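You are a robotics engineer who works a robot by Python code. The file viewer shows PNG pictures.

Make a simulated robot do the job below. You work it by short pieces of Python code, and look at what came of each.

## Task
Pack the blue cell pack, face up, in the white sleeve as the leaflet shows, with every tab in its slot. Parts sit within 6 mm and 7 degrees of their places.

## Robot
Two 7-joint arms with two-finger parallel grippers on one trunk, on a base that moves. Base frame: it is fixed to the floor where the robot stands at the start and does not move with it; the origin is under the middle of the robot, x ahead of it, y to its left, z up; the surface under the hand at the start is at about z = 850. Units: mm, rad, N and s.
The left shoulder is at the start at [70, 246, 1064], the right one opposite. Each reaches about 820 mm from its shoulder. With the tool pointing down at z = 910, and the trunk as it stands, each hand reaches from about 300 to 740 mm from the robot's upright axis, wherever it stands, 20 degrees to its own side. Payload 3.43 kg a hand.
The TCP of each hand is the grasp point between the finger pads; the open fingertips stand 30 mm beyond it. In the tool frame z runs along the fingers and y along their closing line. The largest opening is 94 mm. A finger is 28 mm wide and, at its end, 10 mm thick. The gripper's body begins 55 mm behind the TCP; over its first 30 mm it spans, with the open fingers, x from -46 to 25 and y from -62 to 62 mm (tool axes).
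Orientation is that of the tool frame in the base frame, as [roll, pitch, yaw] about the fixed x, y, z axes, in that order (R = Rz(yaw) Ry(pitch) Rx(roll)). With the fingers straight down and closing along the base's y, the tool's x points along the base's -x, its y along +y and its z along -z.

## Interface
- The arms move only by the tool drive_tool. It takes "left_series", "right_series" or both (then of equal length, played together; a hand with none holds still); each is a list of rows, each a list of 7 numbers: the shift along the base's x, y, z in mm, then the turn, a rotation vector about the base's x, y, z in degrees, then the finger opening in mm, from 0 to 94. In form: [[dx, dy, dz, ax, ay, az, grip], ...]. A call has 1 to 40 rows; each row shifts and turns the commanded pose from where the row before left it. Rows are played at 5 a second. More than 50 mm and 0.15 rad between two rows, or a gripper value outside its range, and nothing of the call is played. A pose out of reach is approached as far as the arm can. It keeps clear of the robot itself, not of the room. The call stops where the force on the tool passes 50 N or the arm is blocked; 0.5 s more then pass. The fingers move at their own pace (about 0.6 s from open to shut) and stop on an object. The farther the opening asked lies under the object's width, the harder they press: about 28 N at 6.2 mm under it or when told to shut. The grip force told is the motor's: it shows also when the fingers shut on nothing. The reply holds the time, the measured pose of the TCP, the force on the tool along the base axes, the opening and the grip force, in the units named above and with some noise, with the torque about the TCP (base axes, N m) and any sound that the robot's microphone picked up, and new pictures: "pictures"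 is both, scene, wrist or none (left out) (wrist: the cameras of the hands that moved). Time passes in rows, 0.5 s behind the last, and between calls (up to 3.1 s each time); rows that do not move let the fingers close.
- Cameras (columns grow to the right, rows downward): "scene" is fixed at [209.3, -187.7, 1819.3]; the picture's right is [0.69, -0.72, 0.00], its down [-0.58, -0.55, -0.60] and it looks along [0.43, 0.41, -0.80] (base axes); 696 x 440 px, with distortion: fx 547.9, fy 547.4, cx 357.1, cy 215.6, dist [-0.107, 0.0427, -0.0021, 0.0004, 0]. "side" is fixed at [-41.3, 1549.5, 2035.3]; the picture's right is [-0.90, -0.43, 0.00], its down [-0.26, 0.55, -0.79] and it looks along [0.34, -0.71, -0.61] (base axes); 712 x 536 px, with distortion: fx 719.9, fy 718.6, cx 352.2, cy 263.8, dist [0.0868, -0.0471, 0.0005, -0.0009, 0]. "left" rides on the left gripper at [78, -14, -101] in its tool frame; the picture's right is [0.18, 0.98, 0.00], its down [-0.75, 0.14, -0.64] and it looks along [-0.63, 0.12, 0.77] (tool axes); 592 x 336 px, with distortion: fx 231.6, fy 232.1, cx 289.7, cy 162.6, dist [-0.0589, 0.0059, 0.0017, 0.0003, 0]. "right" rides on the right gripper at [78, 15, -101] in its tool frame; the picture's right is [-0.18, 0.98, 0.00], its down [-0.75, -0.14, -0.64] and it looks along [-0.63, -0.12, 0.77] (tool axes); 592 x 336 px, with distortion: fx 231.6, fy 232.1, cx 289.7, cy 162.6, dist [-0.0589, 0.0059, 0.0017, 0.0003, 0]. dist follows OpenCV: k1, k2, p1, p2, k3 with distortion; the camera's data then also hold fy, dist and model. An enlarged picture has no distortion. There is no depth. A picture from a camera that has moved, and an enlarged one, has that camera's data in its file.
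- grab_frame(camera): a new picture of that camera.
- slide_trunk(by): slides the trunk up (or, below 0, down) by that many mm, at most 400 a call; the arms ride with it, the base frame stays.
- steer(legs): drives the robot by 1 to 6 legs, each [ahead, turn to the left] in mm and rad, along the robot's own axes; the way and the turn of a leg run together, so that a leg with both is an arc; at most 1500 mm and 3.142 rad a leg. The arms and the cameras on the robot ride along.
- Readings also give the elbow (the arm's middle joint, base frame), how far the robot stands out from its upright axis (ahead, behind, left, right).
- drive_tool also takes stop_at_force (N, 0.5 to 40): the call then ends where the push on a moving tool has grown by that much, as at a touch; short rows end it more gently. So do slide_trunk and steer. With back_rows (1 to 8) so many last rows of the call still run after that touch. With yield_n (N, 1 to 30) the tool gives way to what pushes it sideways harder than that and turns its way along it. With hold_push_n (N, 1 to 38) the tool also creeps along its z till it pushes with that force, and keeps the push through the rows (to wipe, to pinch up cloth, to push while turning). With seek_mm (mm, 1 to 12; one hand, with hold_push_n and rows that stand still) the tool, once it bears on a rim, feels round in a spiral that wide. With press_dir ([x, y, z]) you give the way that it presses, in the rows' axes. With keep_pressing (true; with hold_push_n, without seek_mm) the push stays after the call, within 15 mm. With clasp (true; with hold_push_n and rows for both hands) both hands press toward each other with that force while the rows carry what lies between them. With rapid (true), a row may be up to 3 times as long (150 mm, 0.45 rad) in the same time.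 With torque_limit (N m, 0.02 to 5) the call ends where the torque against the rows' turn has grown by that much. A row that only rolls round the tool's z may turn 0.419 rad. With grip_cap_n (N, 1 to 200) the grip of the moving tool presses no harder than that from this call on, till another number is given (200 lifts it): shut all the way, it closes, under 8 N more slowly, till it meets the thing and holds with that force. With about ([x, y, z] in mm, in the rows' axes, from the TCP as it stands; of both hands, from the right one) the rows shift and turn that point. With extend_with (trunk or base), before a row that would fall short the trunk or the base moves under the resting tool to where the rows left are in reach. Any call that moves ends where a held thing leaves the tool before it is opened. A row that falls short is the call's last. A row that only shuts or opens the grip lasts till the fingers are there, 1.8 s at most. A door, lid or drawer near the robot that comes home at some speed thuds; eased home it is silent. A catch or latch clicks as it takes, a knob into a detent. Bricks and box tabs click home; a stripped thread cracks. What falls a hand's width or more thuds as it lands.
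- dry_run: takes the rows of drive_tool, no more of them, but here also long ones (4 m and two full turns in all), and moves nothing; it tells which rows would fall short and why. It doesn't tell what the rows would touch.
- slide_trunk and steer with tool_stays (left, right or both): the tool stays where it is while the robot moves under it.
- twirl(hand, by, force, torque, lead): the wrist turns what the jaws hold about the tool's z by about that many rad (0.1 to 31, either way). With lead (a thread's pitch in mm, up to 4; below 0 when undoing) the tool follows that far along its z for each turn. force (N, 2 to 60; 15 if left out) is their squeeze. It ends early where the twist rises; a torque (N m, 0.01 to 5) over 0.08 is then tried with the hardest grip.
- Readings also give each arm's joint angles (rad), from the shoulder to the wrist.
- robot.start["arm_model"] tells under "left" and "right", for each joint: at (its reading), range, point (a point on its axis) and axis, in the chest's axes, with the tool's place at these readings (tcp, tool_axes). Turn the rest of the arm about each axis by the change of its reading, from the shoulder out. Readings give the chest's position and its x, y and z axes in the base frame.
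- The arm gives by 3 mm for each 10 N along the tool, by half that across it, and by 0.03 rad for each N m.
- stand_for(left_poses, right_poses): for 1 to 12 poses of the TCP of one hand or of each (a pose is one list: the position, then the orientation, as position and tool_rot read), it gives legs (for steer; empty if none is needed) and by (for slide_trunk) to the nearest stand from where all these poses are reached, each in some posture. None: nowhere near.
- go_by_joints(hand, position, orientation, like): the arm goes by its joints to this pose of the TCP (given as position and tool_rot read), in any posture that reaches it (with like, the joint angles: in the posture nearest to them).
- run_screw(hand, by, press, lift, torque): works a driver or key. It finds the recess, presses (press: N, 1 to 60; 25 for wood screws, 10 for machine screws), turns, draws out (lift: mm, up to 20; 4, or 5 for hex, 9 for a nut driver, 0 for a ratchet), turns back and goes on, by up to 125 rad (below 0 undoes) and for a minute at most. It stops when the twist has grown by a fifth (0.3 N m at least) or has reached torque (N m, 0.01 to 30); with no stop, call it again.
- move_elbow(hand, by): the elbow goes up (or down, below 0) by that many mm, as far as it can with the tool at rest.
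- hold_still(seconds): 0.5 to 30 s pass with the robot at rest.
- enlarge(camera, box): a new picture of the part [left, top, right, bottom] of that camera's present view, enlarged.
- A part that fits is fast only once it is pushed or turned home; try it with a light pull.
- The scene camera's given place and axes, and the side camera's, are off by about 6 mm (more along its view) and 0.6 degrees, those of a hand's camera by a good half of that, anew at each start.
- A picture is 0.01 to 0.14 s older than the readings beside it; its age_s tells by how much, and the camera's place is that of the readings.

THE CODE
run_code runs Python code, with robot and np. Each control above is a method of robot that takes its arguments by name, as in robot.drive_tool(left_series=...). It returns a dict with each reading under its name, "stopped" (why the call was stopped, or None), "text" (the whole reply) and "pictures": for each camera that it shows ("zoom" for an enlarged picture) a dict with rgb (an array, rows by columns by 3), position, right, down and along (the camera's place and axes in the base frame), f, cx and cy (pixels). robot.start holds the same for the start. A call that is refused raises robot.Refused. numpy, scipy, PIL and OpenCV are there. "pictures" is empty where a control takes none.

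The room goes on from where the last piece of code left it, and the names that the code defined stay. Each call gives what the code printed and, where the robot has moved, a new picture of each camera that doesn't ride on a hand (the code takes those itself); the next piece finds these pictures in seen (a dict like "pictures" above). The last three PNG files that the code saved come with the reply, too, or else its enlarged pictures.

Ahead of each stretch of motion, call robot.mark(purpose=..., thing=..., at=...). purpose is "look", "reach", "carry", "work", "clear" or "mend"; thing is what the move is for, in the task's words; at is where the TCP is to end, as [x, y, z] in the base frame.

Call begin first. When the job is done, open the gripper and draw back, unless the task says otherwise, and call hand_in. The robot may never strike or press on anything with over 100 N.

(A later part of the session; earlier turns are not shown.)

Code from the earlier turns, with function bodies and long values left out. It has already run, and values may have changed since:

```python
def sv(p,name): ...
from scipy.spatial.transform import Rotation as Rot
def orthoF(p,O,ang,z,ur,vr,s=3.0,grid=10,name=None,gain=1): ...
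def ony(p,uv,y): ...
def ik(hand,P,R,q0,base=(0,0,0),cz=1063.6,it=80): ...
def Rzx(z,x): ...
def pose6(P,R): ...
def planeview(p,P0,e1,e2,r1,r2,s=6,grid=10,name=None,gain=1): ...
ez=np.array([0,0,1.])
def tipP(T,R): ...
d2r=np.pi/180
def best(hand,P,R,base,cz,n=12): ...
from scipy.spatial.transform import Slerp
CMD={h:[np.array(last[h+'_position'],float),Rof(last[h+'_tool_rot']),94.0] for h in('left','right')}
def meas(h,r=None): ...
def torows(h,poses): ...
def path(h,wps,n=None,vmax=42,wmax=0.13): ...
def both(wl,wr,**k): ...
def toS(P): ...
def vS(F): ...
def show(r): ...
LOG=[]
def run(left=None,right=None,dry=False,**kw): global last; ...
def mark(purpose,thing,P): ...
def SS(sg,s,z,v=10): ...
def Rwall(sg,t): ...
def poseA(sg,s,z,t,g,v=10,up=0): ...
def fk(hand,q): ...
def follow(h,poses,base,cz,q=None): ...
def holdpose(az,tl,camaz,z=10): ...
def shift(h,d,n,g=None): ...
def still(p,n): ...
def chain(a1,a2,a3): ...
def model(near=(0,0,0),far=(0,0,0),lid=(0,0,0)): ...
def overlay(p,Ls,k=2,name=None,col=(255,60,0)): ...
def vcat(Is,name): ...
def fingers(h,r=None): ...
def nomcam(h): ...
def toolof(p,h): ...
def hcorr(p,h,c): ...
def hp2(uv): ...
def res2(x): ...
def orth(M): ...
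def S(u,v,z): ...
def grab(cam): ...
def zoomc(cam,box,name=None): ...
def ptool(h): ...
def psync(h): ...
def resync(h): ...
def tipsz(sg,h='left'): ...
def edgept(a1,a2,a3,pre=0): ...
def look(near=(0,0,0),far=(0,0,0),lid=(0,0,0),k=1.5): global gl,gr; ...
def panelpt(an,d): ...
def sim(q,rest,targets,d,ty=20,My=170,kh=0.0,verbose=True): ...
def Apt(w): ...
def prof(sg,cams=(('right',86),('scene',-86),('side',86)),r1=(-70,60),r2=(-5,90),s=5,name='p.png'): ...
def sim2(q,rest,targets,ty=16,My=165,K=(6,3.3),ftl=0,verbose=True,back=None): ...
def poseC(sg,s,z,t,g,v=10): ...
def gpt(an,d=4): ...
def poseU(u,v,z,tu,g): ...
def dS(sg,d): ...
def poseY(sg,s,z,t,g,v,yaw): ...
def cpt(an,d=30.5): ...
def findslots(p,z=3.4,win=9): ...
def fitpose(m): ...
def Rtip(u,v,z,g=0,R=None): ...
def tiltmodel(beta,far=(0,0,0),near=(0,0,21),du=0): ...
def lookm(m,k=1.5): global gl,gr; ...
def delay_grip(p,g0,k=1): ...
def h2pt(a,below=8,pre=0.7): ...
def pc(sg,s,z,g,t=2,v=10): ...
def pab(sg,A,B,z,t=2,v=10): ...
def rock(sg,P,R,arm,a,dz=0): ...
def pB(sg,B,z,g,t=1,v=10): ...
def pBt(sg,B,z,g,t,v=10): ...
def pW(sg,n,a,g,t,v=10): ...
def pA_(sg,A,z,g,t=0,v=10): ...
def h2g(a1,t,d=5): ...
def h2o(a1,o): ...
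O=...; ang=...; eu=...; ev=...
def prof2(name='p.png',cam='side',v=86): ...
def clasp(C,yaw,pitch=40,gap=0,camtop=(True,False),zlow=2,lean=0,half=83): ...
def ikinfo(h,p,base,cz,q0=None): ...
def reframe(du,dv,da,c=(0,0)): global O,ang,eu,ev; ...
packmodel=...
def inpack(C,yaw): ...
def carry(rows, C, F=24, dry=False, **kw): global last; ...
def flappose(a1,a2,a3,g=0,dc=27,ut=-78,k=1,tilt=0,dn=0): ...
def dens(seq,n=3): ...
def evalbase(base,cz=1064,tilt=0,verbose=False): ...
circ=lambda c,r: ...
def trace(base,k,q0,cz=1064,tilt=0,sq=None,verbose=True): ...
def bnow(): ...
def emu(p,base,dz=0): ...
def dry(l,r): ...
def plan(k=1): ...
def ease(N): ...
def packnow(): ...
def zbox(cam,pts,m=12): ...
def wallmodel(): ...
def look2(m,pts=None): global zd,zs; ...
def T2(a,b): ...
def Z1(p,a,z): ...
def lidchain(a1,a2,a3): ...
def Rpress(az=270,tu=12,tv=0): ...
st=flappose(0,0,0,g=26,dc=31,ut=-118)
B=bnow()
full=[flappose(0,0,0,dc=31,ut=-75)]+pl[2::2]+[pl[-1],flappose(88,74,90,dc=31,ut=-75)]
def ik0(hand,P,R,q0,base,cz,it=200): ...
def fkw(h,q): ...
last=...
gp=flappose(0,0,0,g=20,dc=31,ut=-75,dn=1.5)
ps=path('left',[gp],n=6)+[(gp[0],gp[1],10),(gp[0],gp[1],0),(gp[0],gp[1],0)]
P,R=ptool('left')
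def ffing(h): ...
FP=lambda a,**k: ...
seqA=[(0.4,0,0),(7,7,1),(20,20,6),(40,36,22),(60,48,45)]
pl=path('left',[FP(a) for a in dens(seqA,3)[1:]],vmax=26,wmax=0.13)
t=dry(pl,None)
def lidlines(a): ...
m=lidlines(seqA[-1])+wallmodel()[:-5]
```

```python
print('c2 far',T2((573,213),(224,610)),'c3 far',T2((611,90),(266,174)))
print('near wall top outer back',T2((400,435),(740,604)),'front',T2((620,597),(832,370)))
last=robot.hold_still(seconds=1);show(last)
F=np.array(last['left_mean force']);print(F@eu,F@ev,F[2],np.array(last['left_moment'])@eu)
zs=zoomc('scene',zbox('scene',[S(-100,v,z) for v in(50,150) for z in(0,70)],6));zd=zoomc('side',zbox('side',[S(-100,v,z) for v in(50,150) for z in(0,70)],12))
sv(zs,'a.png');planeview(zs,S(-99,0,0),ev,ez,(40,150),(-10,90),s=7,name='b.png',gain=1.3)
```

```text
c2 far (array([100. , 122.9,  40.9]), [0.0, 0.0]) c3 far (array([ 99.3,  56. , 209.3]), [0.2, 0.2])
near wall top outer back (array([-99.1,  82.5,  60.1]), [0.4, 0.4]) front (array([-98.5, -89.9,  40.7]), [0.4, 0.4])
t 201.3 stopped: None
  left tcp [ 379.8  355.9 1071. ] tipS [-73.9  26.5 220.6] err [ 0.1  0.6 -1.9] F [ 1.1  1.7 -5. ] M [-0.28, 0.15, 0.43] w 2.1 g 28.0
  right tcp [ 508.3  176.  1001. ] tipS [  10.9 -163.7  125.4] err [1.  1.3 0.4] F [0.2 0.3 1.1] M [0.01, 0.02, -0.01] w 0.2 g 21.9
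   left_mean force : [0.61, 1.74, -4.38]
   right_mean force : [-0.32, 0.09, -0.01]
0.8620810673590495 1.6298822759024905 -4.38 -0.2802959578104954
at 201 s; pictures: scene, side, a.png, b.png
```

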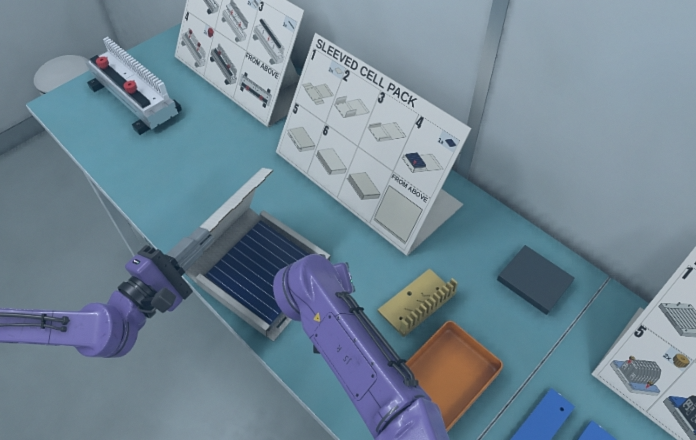

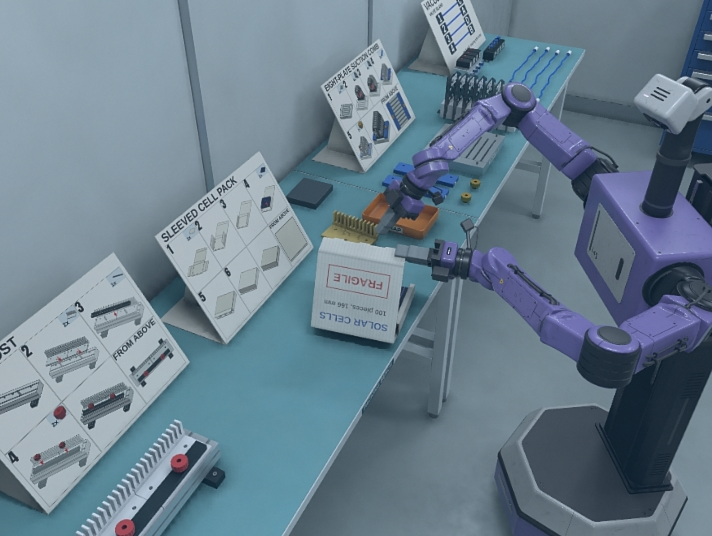

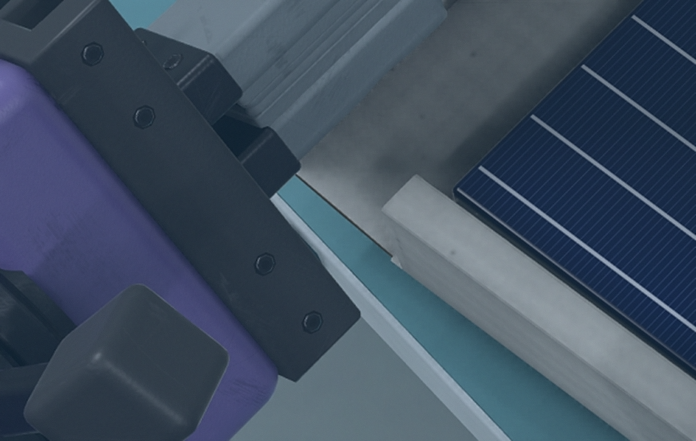

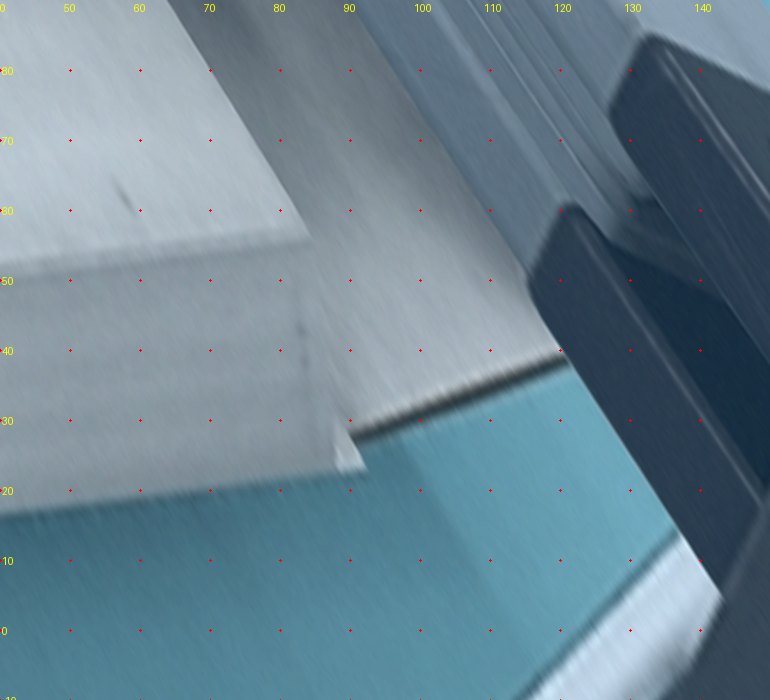

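```python
psync('right')
for tv,tu in((48,0),(45,8),(40,0)):
    Rw=Rzx(ev*np.sin(tv*d2r)-ez*np.cos(tv*d2r)+eu*np.tan(tu*d2r),-eu)
    a=(tipP(S(-93.5,8,68),Rw),Rw,0);bq=(tipP(S(-93.5,12,37),Rw),Rw,0)
    pr=path('right',[(tipP(S(-70,-40,100),Rw),Slerp([0,1],Rot.from_matrix([CMD['right'][1],Rw]))(0.85).as_matrix(),0),a],vmax=32)
    print(tv,tu,len(pr),dry(None,pr+[bq]),ikinfo('right',a,B,1064)[1])
def handpts(h,P,R):
    s=1 if h=='right' else -1;pts=[]
    for bx in(((-14,14),(-15,15),(-55,30)),((-46,25),(-62,62),(-85,-55)),((-46,36),(-48,48),(-190,-85)),((58,98),(s*15-22,s*15+22),(-125,-90)),((-60,60),(-60,60),(-270,-170))):
        g=np.array(np.meshgrid(*[np.linspace(lo,hi,max(2,int((hi-lo)/10)+1)) for lo,hi in bx])).reshape(3,-1).T;pts.append(g)
    return P+np.vstack(pts)@R.T
from scipy.spatial import cKDTree
def hdist(l,r): return cKDTree(handpts('left',l[0],l[1])).query(handpts('right',r[0],r[1]))[0].min()
tv=48;Rw=Rzx(ev*np.sin(tv*d2r)-ez*np.cos(tv*d2r),-eu);a=(tipP(S(-93.5,8,68),Rw),Rw,0)
pr=path('right',[(tipP(S(-70,-40,100),Rw),Slerp([0,1],Rot.from_matrix([CMD['right'][1],Rw]))(0.85).as_matrix(),0),a],vmax=32)
print([round(hdist(CMD['left'],p)) for p in pr])
print([round(handpts('right',p[0],p[1])[:,2].min()-850.3) for p in pr])
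```

```text
48 0 13 every row is in reach [1.73, 0.71, 1.37, 1.64, 1.78, 0.78, -2.19] e0 m0.82 el[353.0, -151.0, 1096.0]
45 8 13 every row is in reach [1.84, 0.69, 1.27, 1.73, 1.53, 0.72, -1.85] e0 m0.78 el[350.0, -148.0, 1119.0]
40 0 12 every row is in reach [1.8, 0.63, 1.34, 1.58, 1.73, 0.94, -2.17] e0 m0.83 el[351.0, -129.0, 1114.0]
[118, 116, 113, 109, 104, 98, 89, 79, 69, 59, 48, 40, 32]
[116, 116, 116, 113, 109, 105, 100, 96, 91, 86, 74, 62, 57]
at 201 s; pictures: scene, side
```

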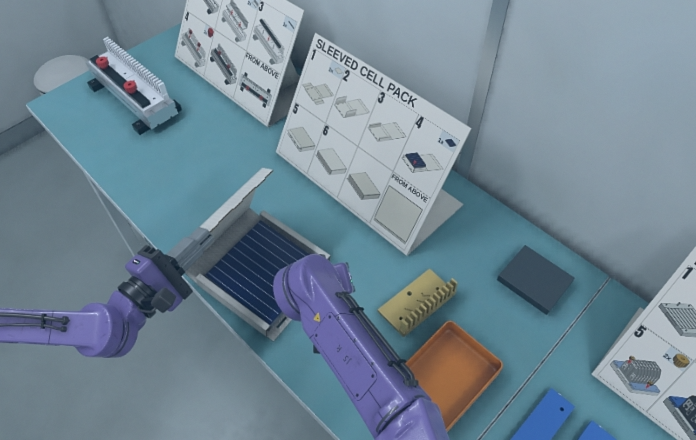

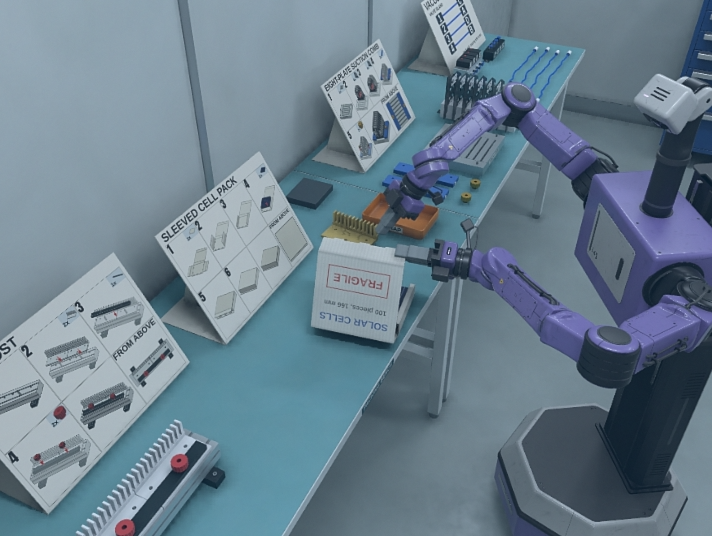

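```python
a=(tipP(S(-94,2,66),Rw),Rw,0)
pr=path('right',[(tipP(S(-72,-45,98),Rw),Slerp([0,1],Rot.from_matrix([CMD['right'][1],Rw]))(0.85).as_matrix(),0),a],vmax=32)
mark('reach','white sleeve side wall',a[0]);run(None,pr)
psync('right');P,R=ptool('right');print(toS(P+30*R[:,2]))
lookm([]);look2(ffing('right'),[S(a_,b,c) for a_ in(-130,0) for b,c in((-110,0),(130,0),(100,100),(-60,100))])
```

```text
t 204.9 stopped: None
  left tcp [ 379.7  355.9 1071. ] tipS [-74.   26.5 220.6] err [-0.   0.7 -1.9] F [ 0.7  0.5 -4.5] M [-0.34, 0.11, 0.36] w 2.1 g 27.5
  right tcp [396.4 311.8 935.6] tipS [-94.    2.7  65.2] err [-0.1  0.7 -0.8] F [ 0.4 -0.4  0.1] M [-0.03, -0.02, 0.03] w 0.2 g 21.7
   right joints allow a turn about the tool's z of : [5.76, -0.698]
[-92.6   2.3  64. ]
at 205 s; pictures: scene, side, h.png, a.png, b.png
```

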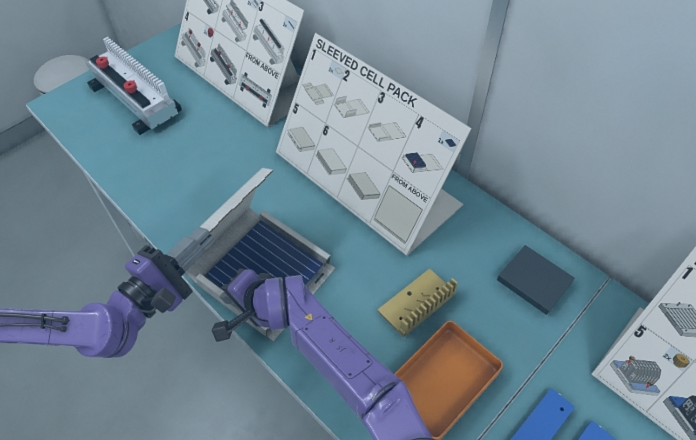

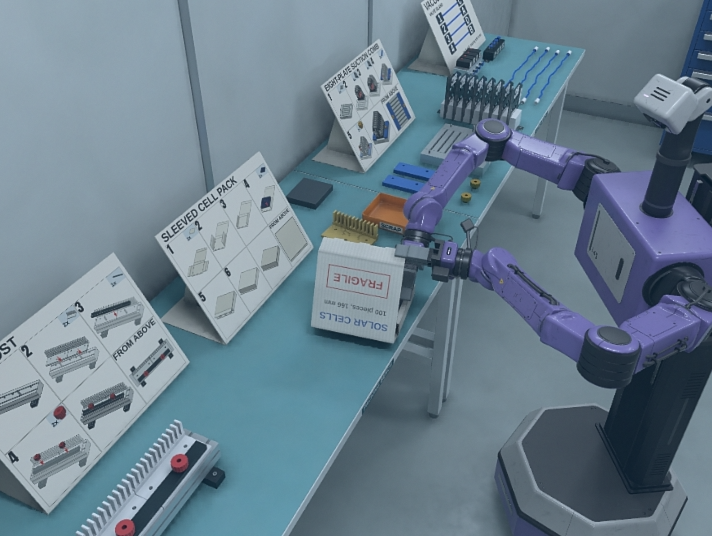

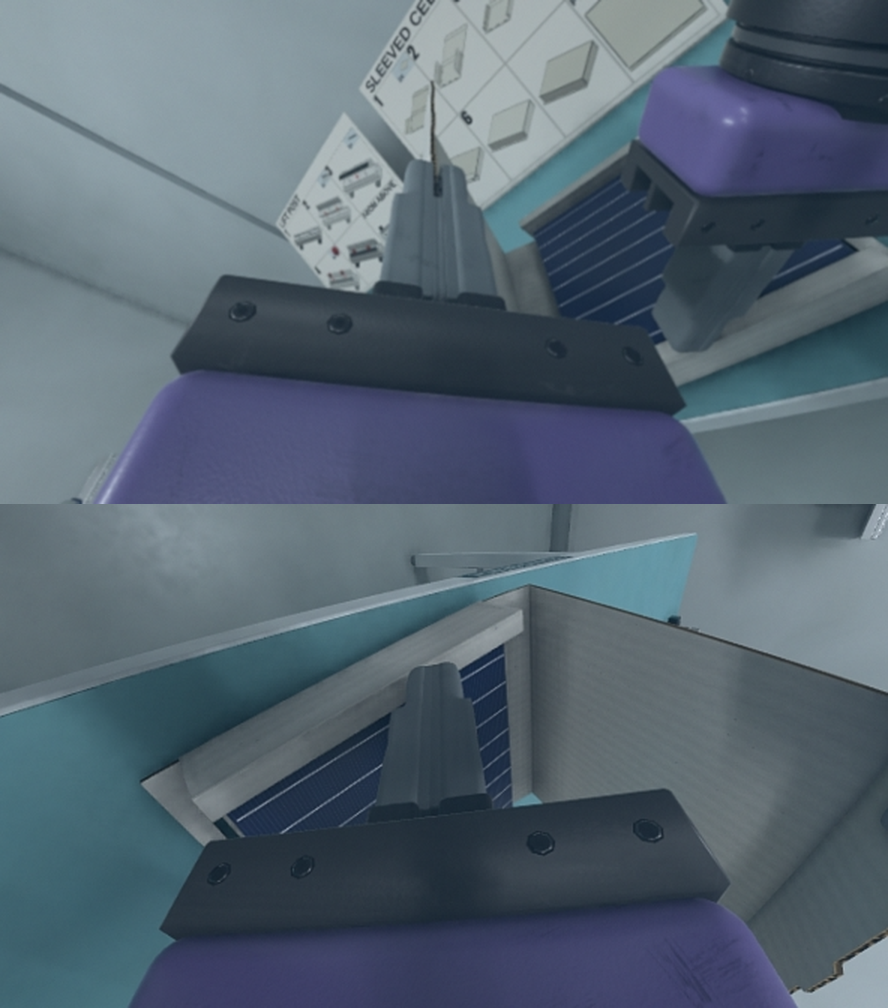

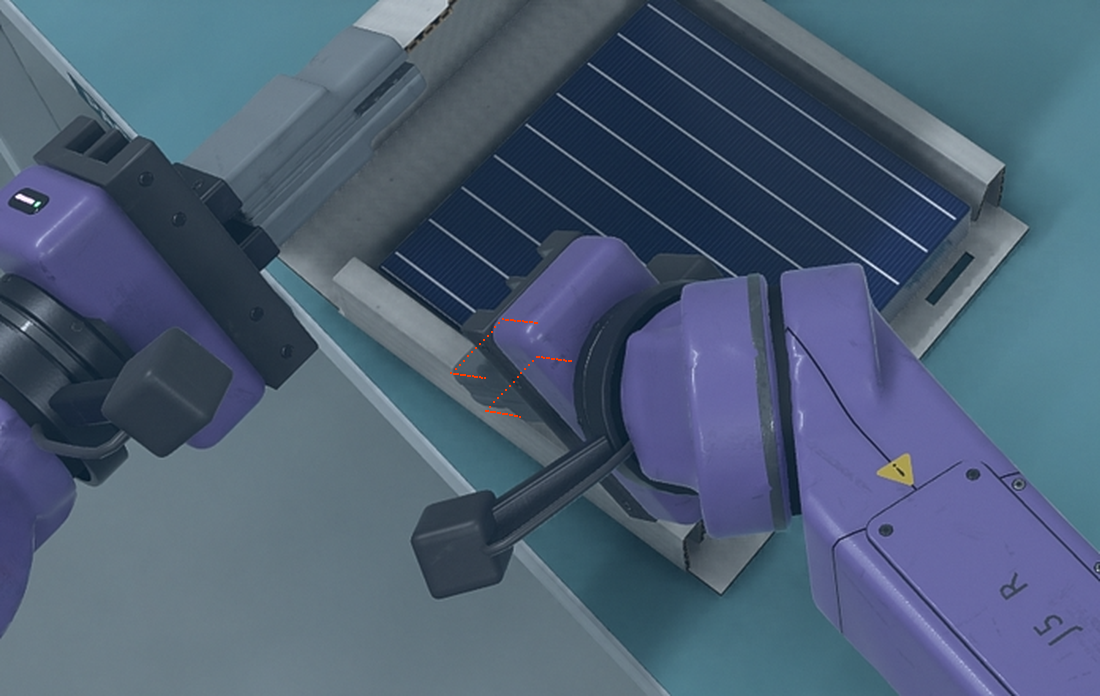

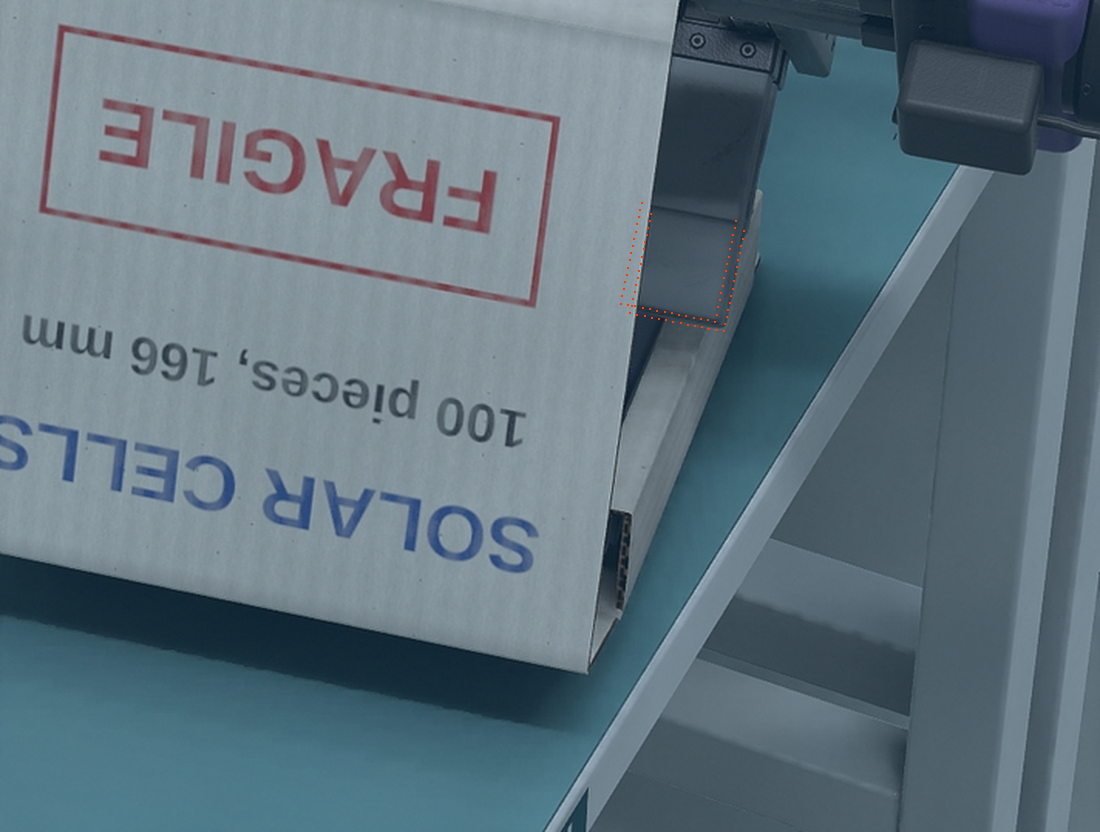

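```python
pr=path('right',[(tipP(S(-93.3,2.3,56),Rw),Rw,0),(tipP(S(-93.3,6.3,42),Rw),Rw,0),(tipP(S(-93.3,6.3,37),Rw),Rw,0)],n=12)
mark('work','white sleeve back wall',pr[-1][0]);run(None,pr+still(pr[-1],3),stop_at_force=24)
P,R=ptool('right');print(toS(P+30*R[:,2]));P,R=ptool('left');print(toS(P+30*R[:,2]))
def nearprof(r1=(40,150),r2=(-10,90),s=6,cams=('right','scene'),u=-99,name='b.png'):
    ims=[]
    for c in cams:
        bx=zbox(c,[S(u,v,z) for v in r1 for z in r2],3);W,H=(592,336) if c in('left','right') else ((696,440) if c=='scene' else (712,536))
        bx=[max(0,bx[0]),max(0,bx[1]),min(W,bx[2]),min(H,bx[3])]
        ims.append(planeview(zoomc(c,bx),S(u,0,0),ev,ez,r1,r2,s=s,gain=1.3))
    vcat(ims,name)
lookm(lidlines(seqA[-1])+wallmodel()[:-5]);nearprof()
```

```text
t 208.1 stopped: None
  left tcp [ 380.2  355.9 1068.9] tipS [-73.5  26.4 218.5] err [ 0.5  0.6 -4. ] F [  1.4   3.3 -10.3] M [-0.45, 0.08, 0.31] w 2.1 g 27.9
  right tcp [395.2 314.1 914.8] tipS [-94.7   5.4  44.6] err [-1.6 -1.1  7.4] F [ 0.3 -0.  11.6] M [0.18, -0.03, 0.05] w 0.2 g 21.5
   left_mean force : [1.03, 2.97, -10.5]
   right_mean force : [-0.08, -0.48, 12.06]
   right joints allow a turn about the tool's z of : [5.76, -0.698]
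[-94.2   5.9  44.6]
[-75.7  28.  219.6]
at 208 s; pictures: scene, side, h.png, b.png
```

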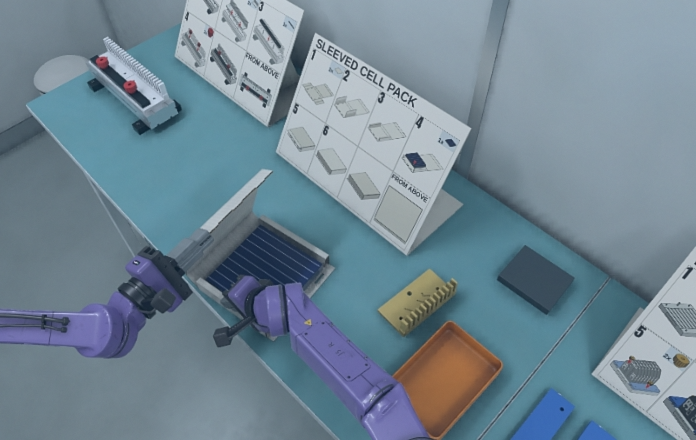

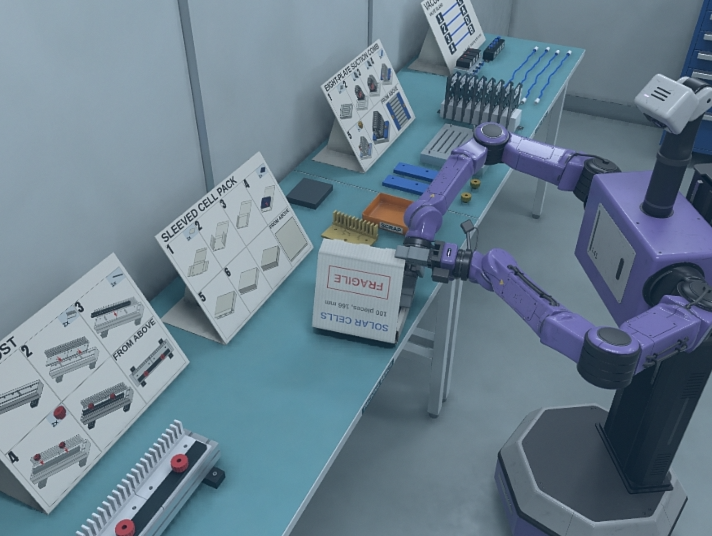

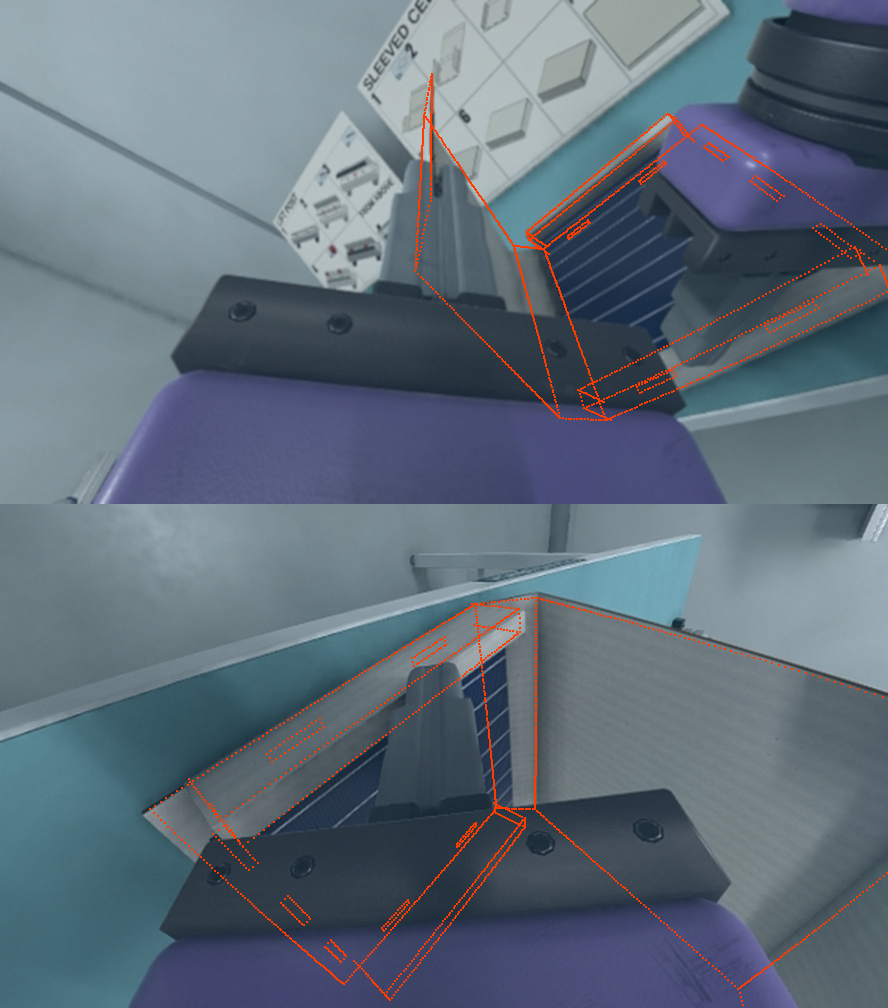

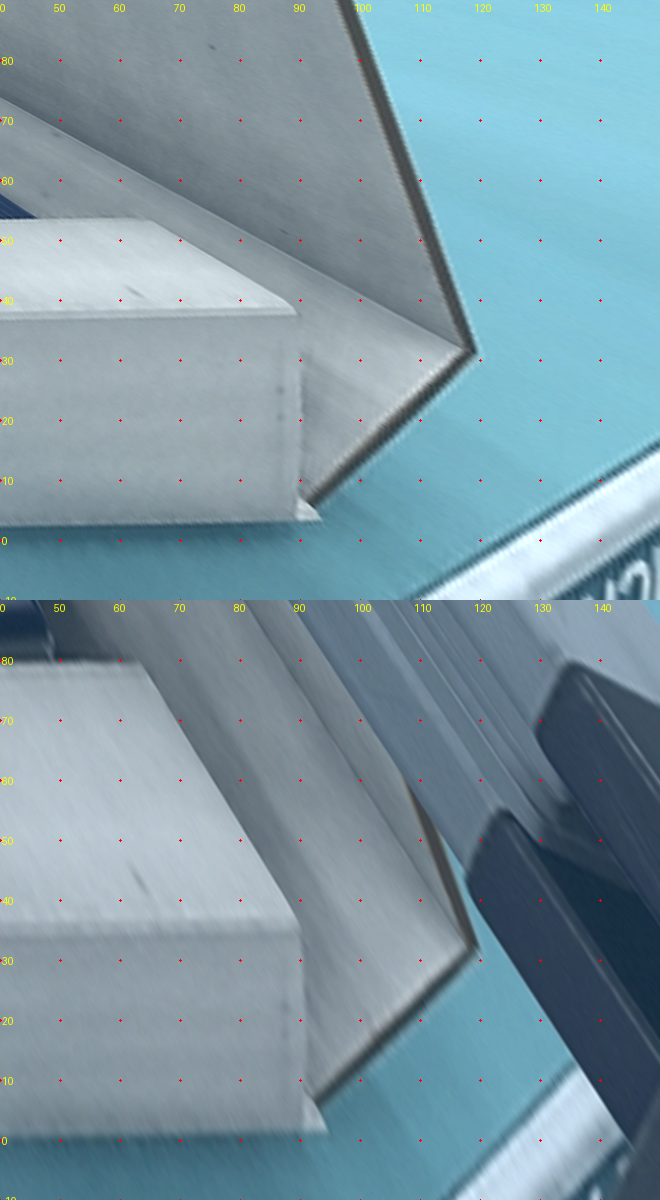

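```python
pts=[S(a_,b,0) for a_ in(-105,105) for b in(-115,-60)]
zs=zoomc('scene',zbox('scene',[S(a_,b,c) for a_ in(20,105) for b in(-115,-60) for c in (0,40)],4))
overlay(zs,packmodel(S(0,0,3.4),ang)+wallmodel(),1.5,'a.png')
G=32
def lowtip(u,v,z,g,R=None):
    R=Rw if R is None else R;y=R[:,1]*(-np.sign(R[2,1]))
    return (tipP(S(u,v,z)-y*(g/2+10),R),R,g)
CMD['right'][0]=tipP(S(-94,6.3,37.5),Rw)
lipA=lowtip(-31,-98,9,G)
wr=[(tipP(S(-91,-6,56),Rw),Rw,0),lowtip(-62,-75,50,14),lowtip(-34,-99,36,G),lipA]
wl=[FP((48,62,46)),FP((40,73,50)),FP((38,82,60)),FP((39,86,70))]
pl,pr=both(wl,wr,vmax=18);print(len(pl),dry(pl,pr))
print([round(hdist(l,r_)) for l,r_ in zip(pl,pr)])
def lowS(h,p):
    X=handpts(h,p[0],p[1]);Y=np.c_[(X-O)@eu,(X-O)@ev,X[:,2]-850.3];m=(np.abs(Y[:,0])<103)&(np.abs(Y[:,0])>84)&(Y[:,1]>-92);return round(Y[m,2].min()) if m.any() else None
print([lowS('right',p) for p in pr])
seqB=[(39,86,70),(55,78,85),(72,72,105),(88,66,125),(91,64,136)]
print([round(hdist(FP(a_),lowtip(-31,-98,3,G))) for a_ in dens(seqB,2)])
```

```text
11 every row is in reach
[43, 43, 48, 44, 43, 46, 57, 72, 74, 74, 74]
[32, 42, 47, 49, 51, 158, None, None, None, None, None]
[75, 68, 55, 39, 36, 33, 32, 34, 35]
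at 208 s; pictures: scene, side, a.png
```

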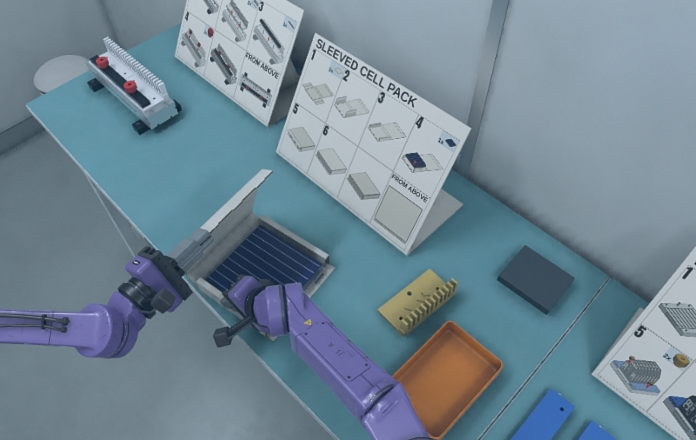

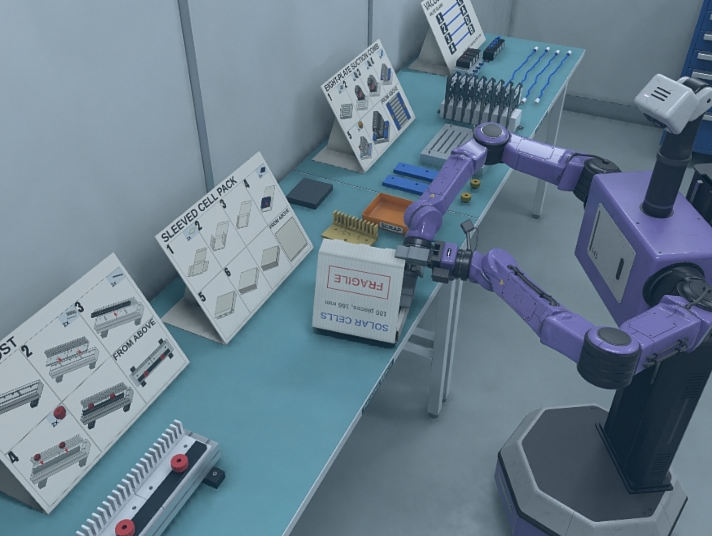

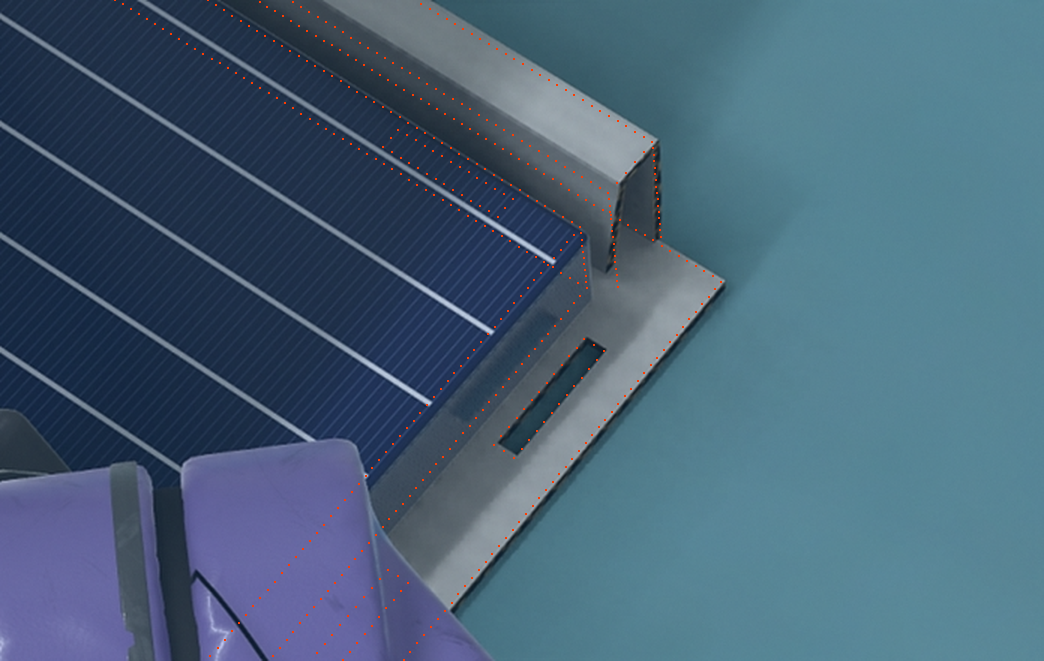

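```python
pr=still(CMD['right'],2)+path('right',wr,n=11);pl=path('left',wl,n=13)
print([round(hdist(l,r_)) for l,r_ in zip(pl,pr)])
mark('work','white sleeve lid',pl[-1][0]);run(pl,pr)
psync('right');P,R=ptool('right');print('low tip',toS(P+30*R[:,2]-np.sign(R[2,1])*R[:,1]*(G/2+10)))
print(ptool('left')[0]-CMD['left'][0])
lookm(lidlines(seqB[0])+wallmodel()[:-5]);nearprof()
```

```text
[44, 41, 39, 37, 30, 29, 32, 41, 56, 71, 74, 74, 74]
t 211.8 stopped: None
  left tcp [ 387.1  314.  1017.8] tipS [-72.9 -16.1 167.5] err [ 1.1 -1.6 -0.1] F [ 1.2 -0.3 -0.7] M [-0.25, 0.04, 0.31] w 1.9 g 28.2
  right tcp [468.9 237.3 899.5] tipS [-33.4 -81.6  29.3] err [-2.5 -1.1  0.8] F [-0.  -0.2 -0.9] M [0.01, 0.03, -0.03] w 32.1 g 0.0
   left joints allow a turn about the tool's z of : [2.443, -4.712]
   right joints allow a turn about the tool's z of : [5.934, -0.349]
low tip [-32.1 -99.3   8.8]
[ 0.2 -0.4  1.4]
Traceback (most recent call last):
  File "code114", line 6, in <module>
    lookm(lidlines(seqB[0])+wallmodel()[:-5]);nearprof()
                                              ~~~~~~~~^^
  File "code112", line 9, in nearprof
    ims.append(planeview(zoomc(c,bx),S(u,0,0),ev,ez,r1,r2,s=s,gain=1.3))
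                         ~~~~~^^^^^^
  File "code23", line 6, in zoomc
    p=robot.enlarge(camera=cam,box=[int(b) for b in box])['pictures']['zoom']
      ~~~~~~~~~~~~~^^^^^^^^^^^^^^^^^^^^^^^^^^^^^^^^^^^^^^
Refused: -16 is not a number from 0 to 336
at 212 s; pictures: scene, side, h.png
```

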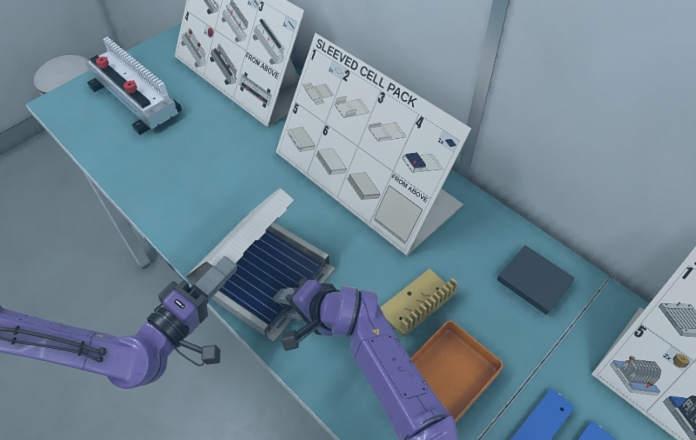

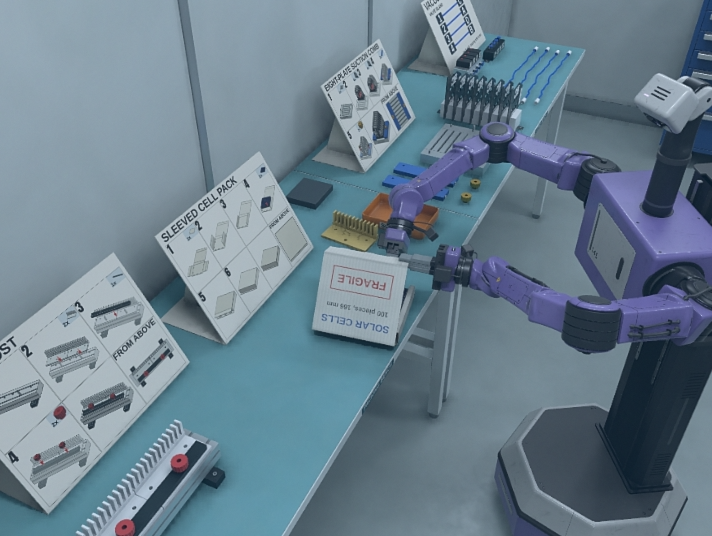

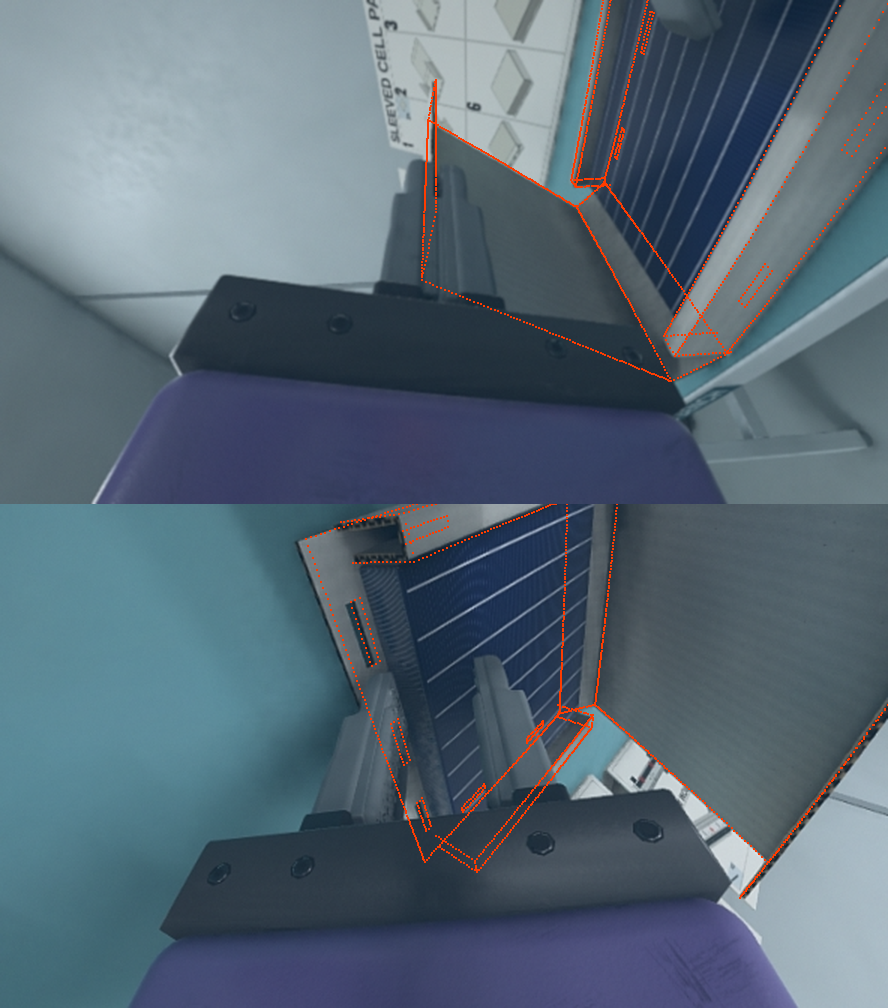

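```python
pr=path('right',[lowtip(-31.5,-99,0.5,G)],n=3)
mark('work','white sleeve base',pr[-1][0]);run(None,pr+still(pr[-1],2),hold_push_n=18,press_dir=[0,0,-1],keep_pressing=True)
P,R=ptool('right');print('low tip',toS(P+30*R[:,2]-np.sign(R[2,1])*R[:,1]*(G/2+10)))
if last['right_ft_force'][2]>10:
    seqB=[(39,86,70),(55,79,85),(72,73,105),(88,68,125),(93,66,134)]
    pl=path('left',[FP(a_) for a_ in dens(seqB,2)[1:]],vmax=20,wmax=0.12);t=dry(pl,None);print(len(pl),t)
    if 'every' in t:
        mark('work','white sleeve lid',pl[-1][0]);run(pl+still(pl[-1],5))
        print(ptool('left')[0]-CMD['left'][0],last['left_joint angles'])
lookm(lidlines(seqB[-1])+wallmodel()[:-5]);nearprof((-110,130),(-10,130),4,('scene','side'))
```

```text
t 213.0 stopped: None
  left tcp [ 387.1  314.1 1017.9] tipS [-72.9 -16.  167.6] err [ 1.1 -1.5  0. ] F [ 6.   2.  -1.8] M [-0.25, 0.06, 0.2] w 1.9 g 28.1
  right tcp [469.4 236.7 888.1] tipS [-32.8 -82.1  18.1] err [-1.5 -0.8 -2.1] F [-2.3 -3.6 20.4] M [-0.05, 0.09, 0.02] w 29.6 g 0.1
   left_mean force : [5.48, 2.41, -2.73]
   right_mean force : [-1.51, -4.08, 21.19]
   right_still pressing with : 18
   right joints allow a turn about the tool's z of : [5.934, -0.349]
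low tip [-30.6 -99.5  -0.6]
17 every row is in reach
t 217.5 stopped: None
  left tcp [394.4 261.7 926.7] tipS [-73.5 -68.7  76.3] err [ 0.5  1.  -0.4] F [ 5.2  6.4 -3.8] M [-0.35, 0.21, 0.35] w 1.9 g 27.9
  right tcp [469.4 236.8 888.6] tipS [-32.9 -82.1  18.4] err [-2.2  0.4 -0.4] F [-3.4 -6.5 18.4] M [-0.13, 0.12, 0.05] w 30.3 g 0.0
   left_mean force : [3.75, 7.99, -3.64]
   right_mean force : [-2.14, -6.23, 17.82]
   right_still pressing with : 18
   left joints allow a turn about the tool's z of : [0.349, -6.109]
[-1.7  1.6  2.9] [2.157, -0.187, 0.637, 1.836, -0.311, 1.477, -1.29]
at 218 s; pictures: scene, side, h.png, b.png
```

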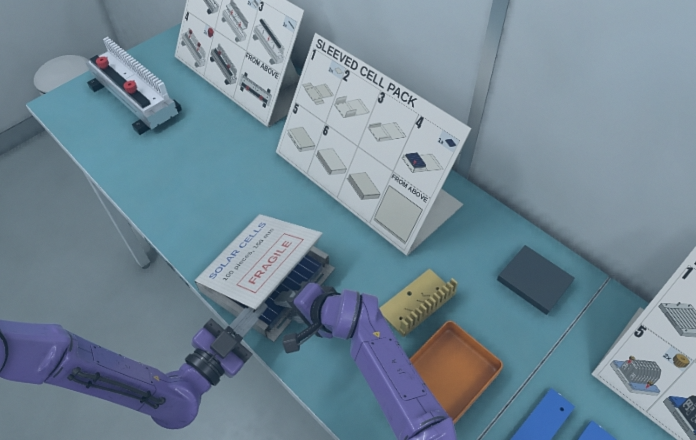

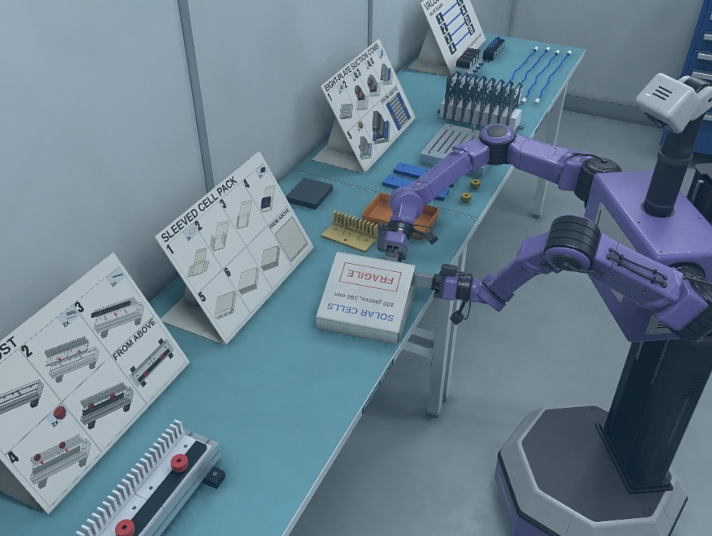

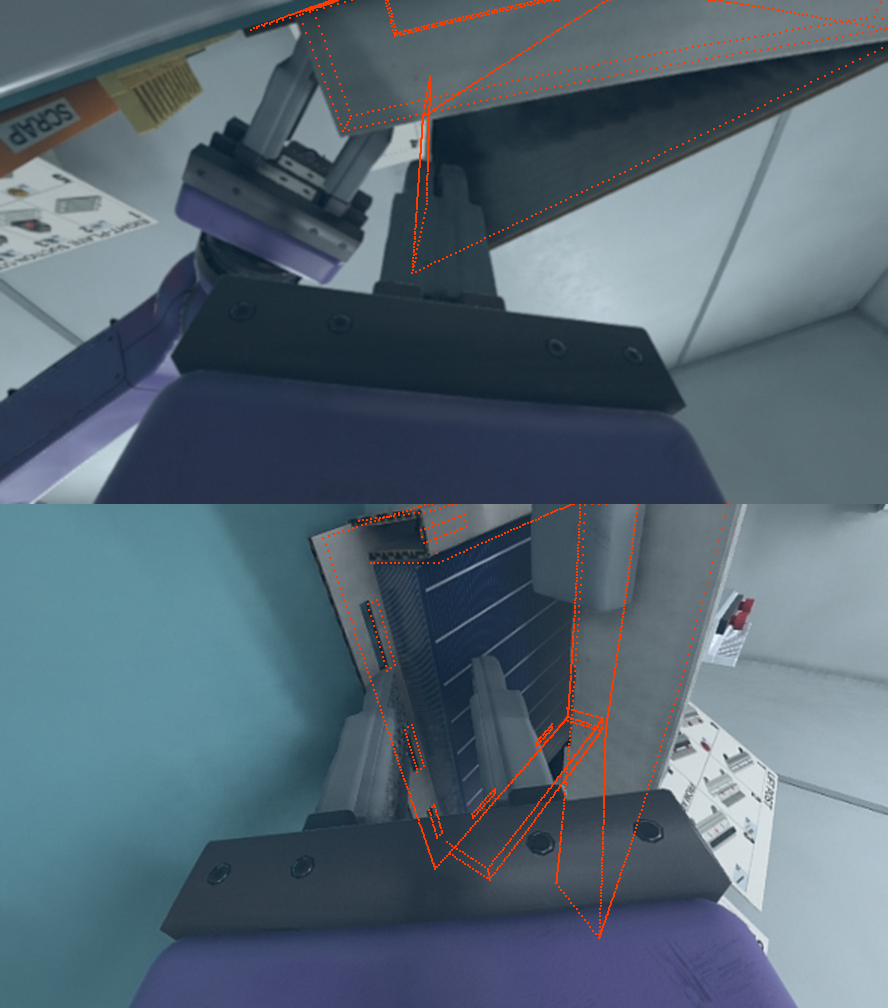

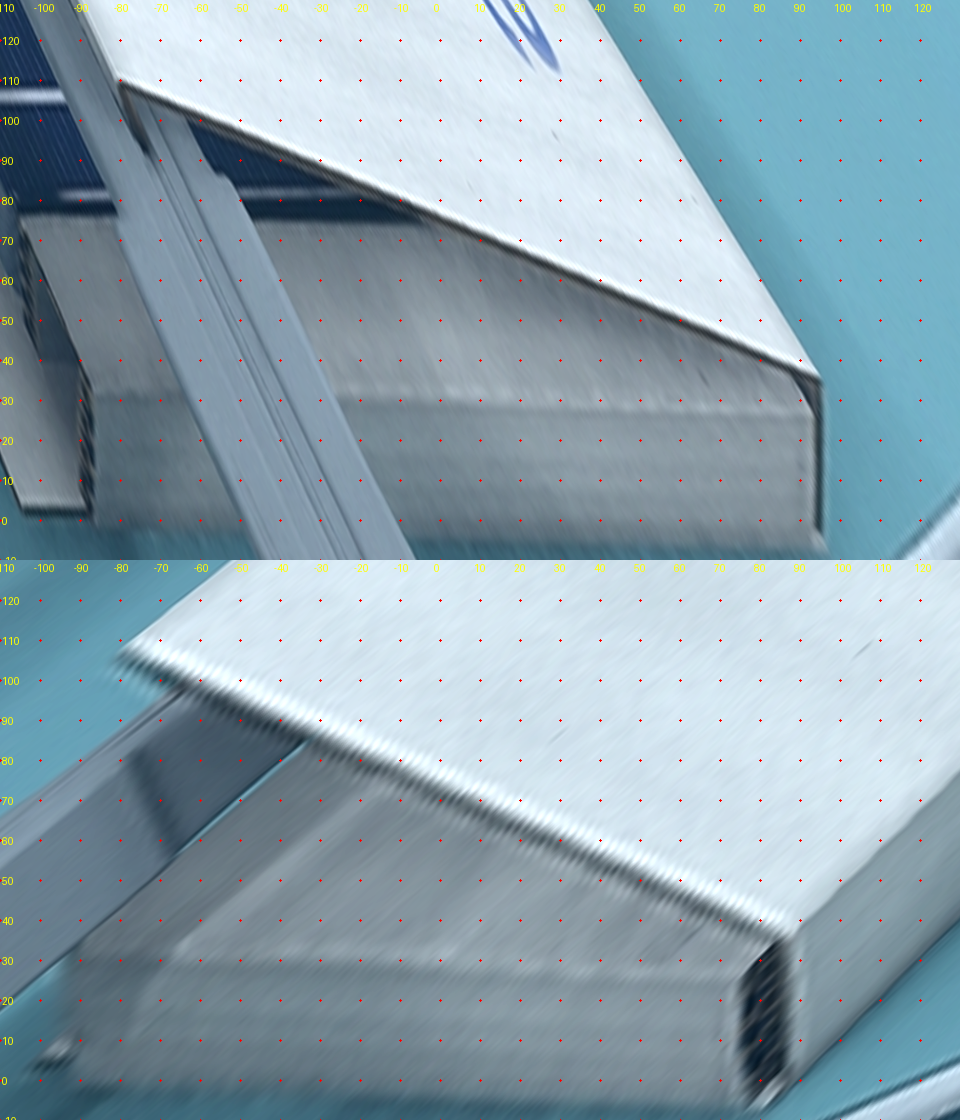

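```python
def upose(u,v,z,g,tv=48):
    R=Rzx(ev*np.sin(tv*d2r)-ez*np.cos(tv*d2r),-eu);y=R[:,1]*np.sign(R[2,1])
    return (tipP(S(u,v,z)-y*g/2,R),R,g)
def UL(p=None):
    if p is None: P,R=ptool('right');g=last['right_gripper_width']
    else: P,R,g=p
    y=R[:,1]*np.sign(R[2,1]);T=P+30*R[:,2];return toS(T+y*g/2),toS(T-y*g/2)
def fing2d(p):
    P,R,g=p;o=[]
    for k in(-1,1):
        c=[(g/2-2,-55),(g/2-2,2),(g/2,2),(g/2,30),(g/2+10,30),(g/2+10,0),(g/2+15,0),(g/2+15,-55),(62,-55),(62,-85)]
        for a_,b in zip(c,c[1:]): o+=[toS(P+R@np.array([0,k*y,z]))[1:] for y,z in np.linspace(a_,b,12)]
    return np.array(o)
def lid2d(a_):
    c=lidchain(*a_);return np.vstack([np.linspace(c[i],c[i+1],n) for i,n in((1,120),(2,30),(3,4))])
psync('right');CMD['right'][0]=CMD['right'][0]-ez*10
aE=(88,73,77);cE=lidchain(*aE);print(cE)
Uh=cE[2]+24*(cE[1]-cE[2])/183+[0.5,1.4+5]
r1=path('right',[lowtip(-31,-99.5,3,G),lowtip(-29,-108,14,G),lowtip(-15,-150,46,42),upose(0,-92,114,60),upose(0,Uh[0],Uh[1],60)],n=20)
A0=np.array(seqB[-1],float);A1=np.array([90,68,133.]);A2=np.array(aE,float)
As=[A0+(A1-A0)*t for t in(0.4,0.8,1)]+[A1+(A2-A1)*t for t in np.cumsum(ease(13))]+[A2]*4
l1=[FP(tuple(a_)) for a_ in As]
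print([round(cKDTree(lid2d(a_)).query(fing2d(p))[0].min()) for a_,p in zip(As,r1)])
print([round(hdist(l,r_)) for l,r_ in zip(l1,r1)]);print(dry(l1,r1),UL(r1[-1]))
print(dry(l1+[l1[-1]]*2,r1+[upose(0,-69,41,60),upose(0,-69,36,36)]))
```

```text
[[  91.     1.9]
 [  92.3   39.6]
 [ -80.7   99.2]
 [ -99.5   69.1]
 [-101.1   66.5]]
[24, 22, 20, 19, 16, 13, 16, 20, 23, 25, 26, 23, 21, 20, 17, 14, 12, 8, 8, 6]
[34, 35, 34, 34, 34, 35, 37, 41, 44, 47, 50, 53, 57, 60, 61, 61, 62, 61, 61, 60]
every row is in reach (array([  0. , -57.5,  97.7]), array([ -0. , -97.7,  53.2]))
every row is in reach
at 218 s; pictures: scene, side
```

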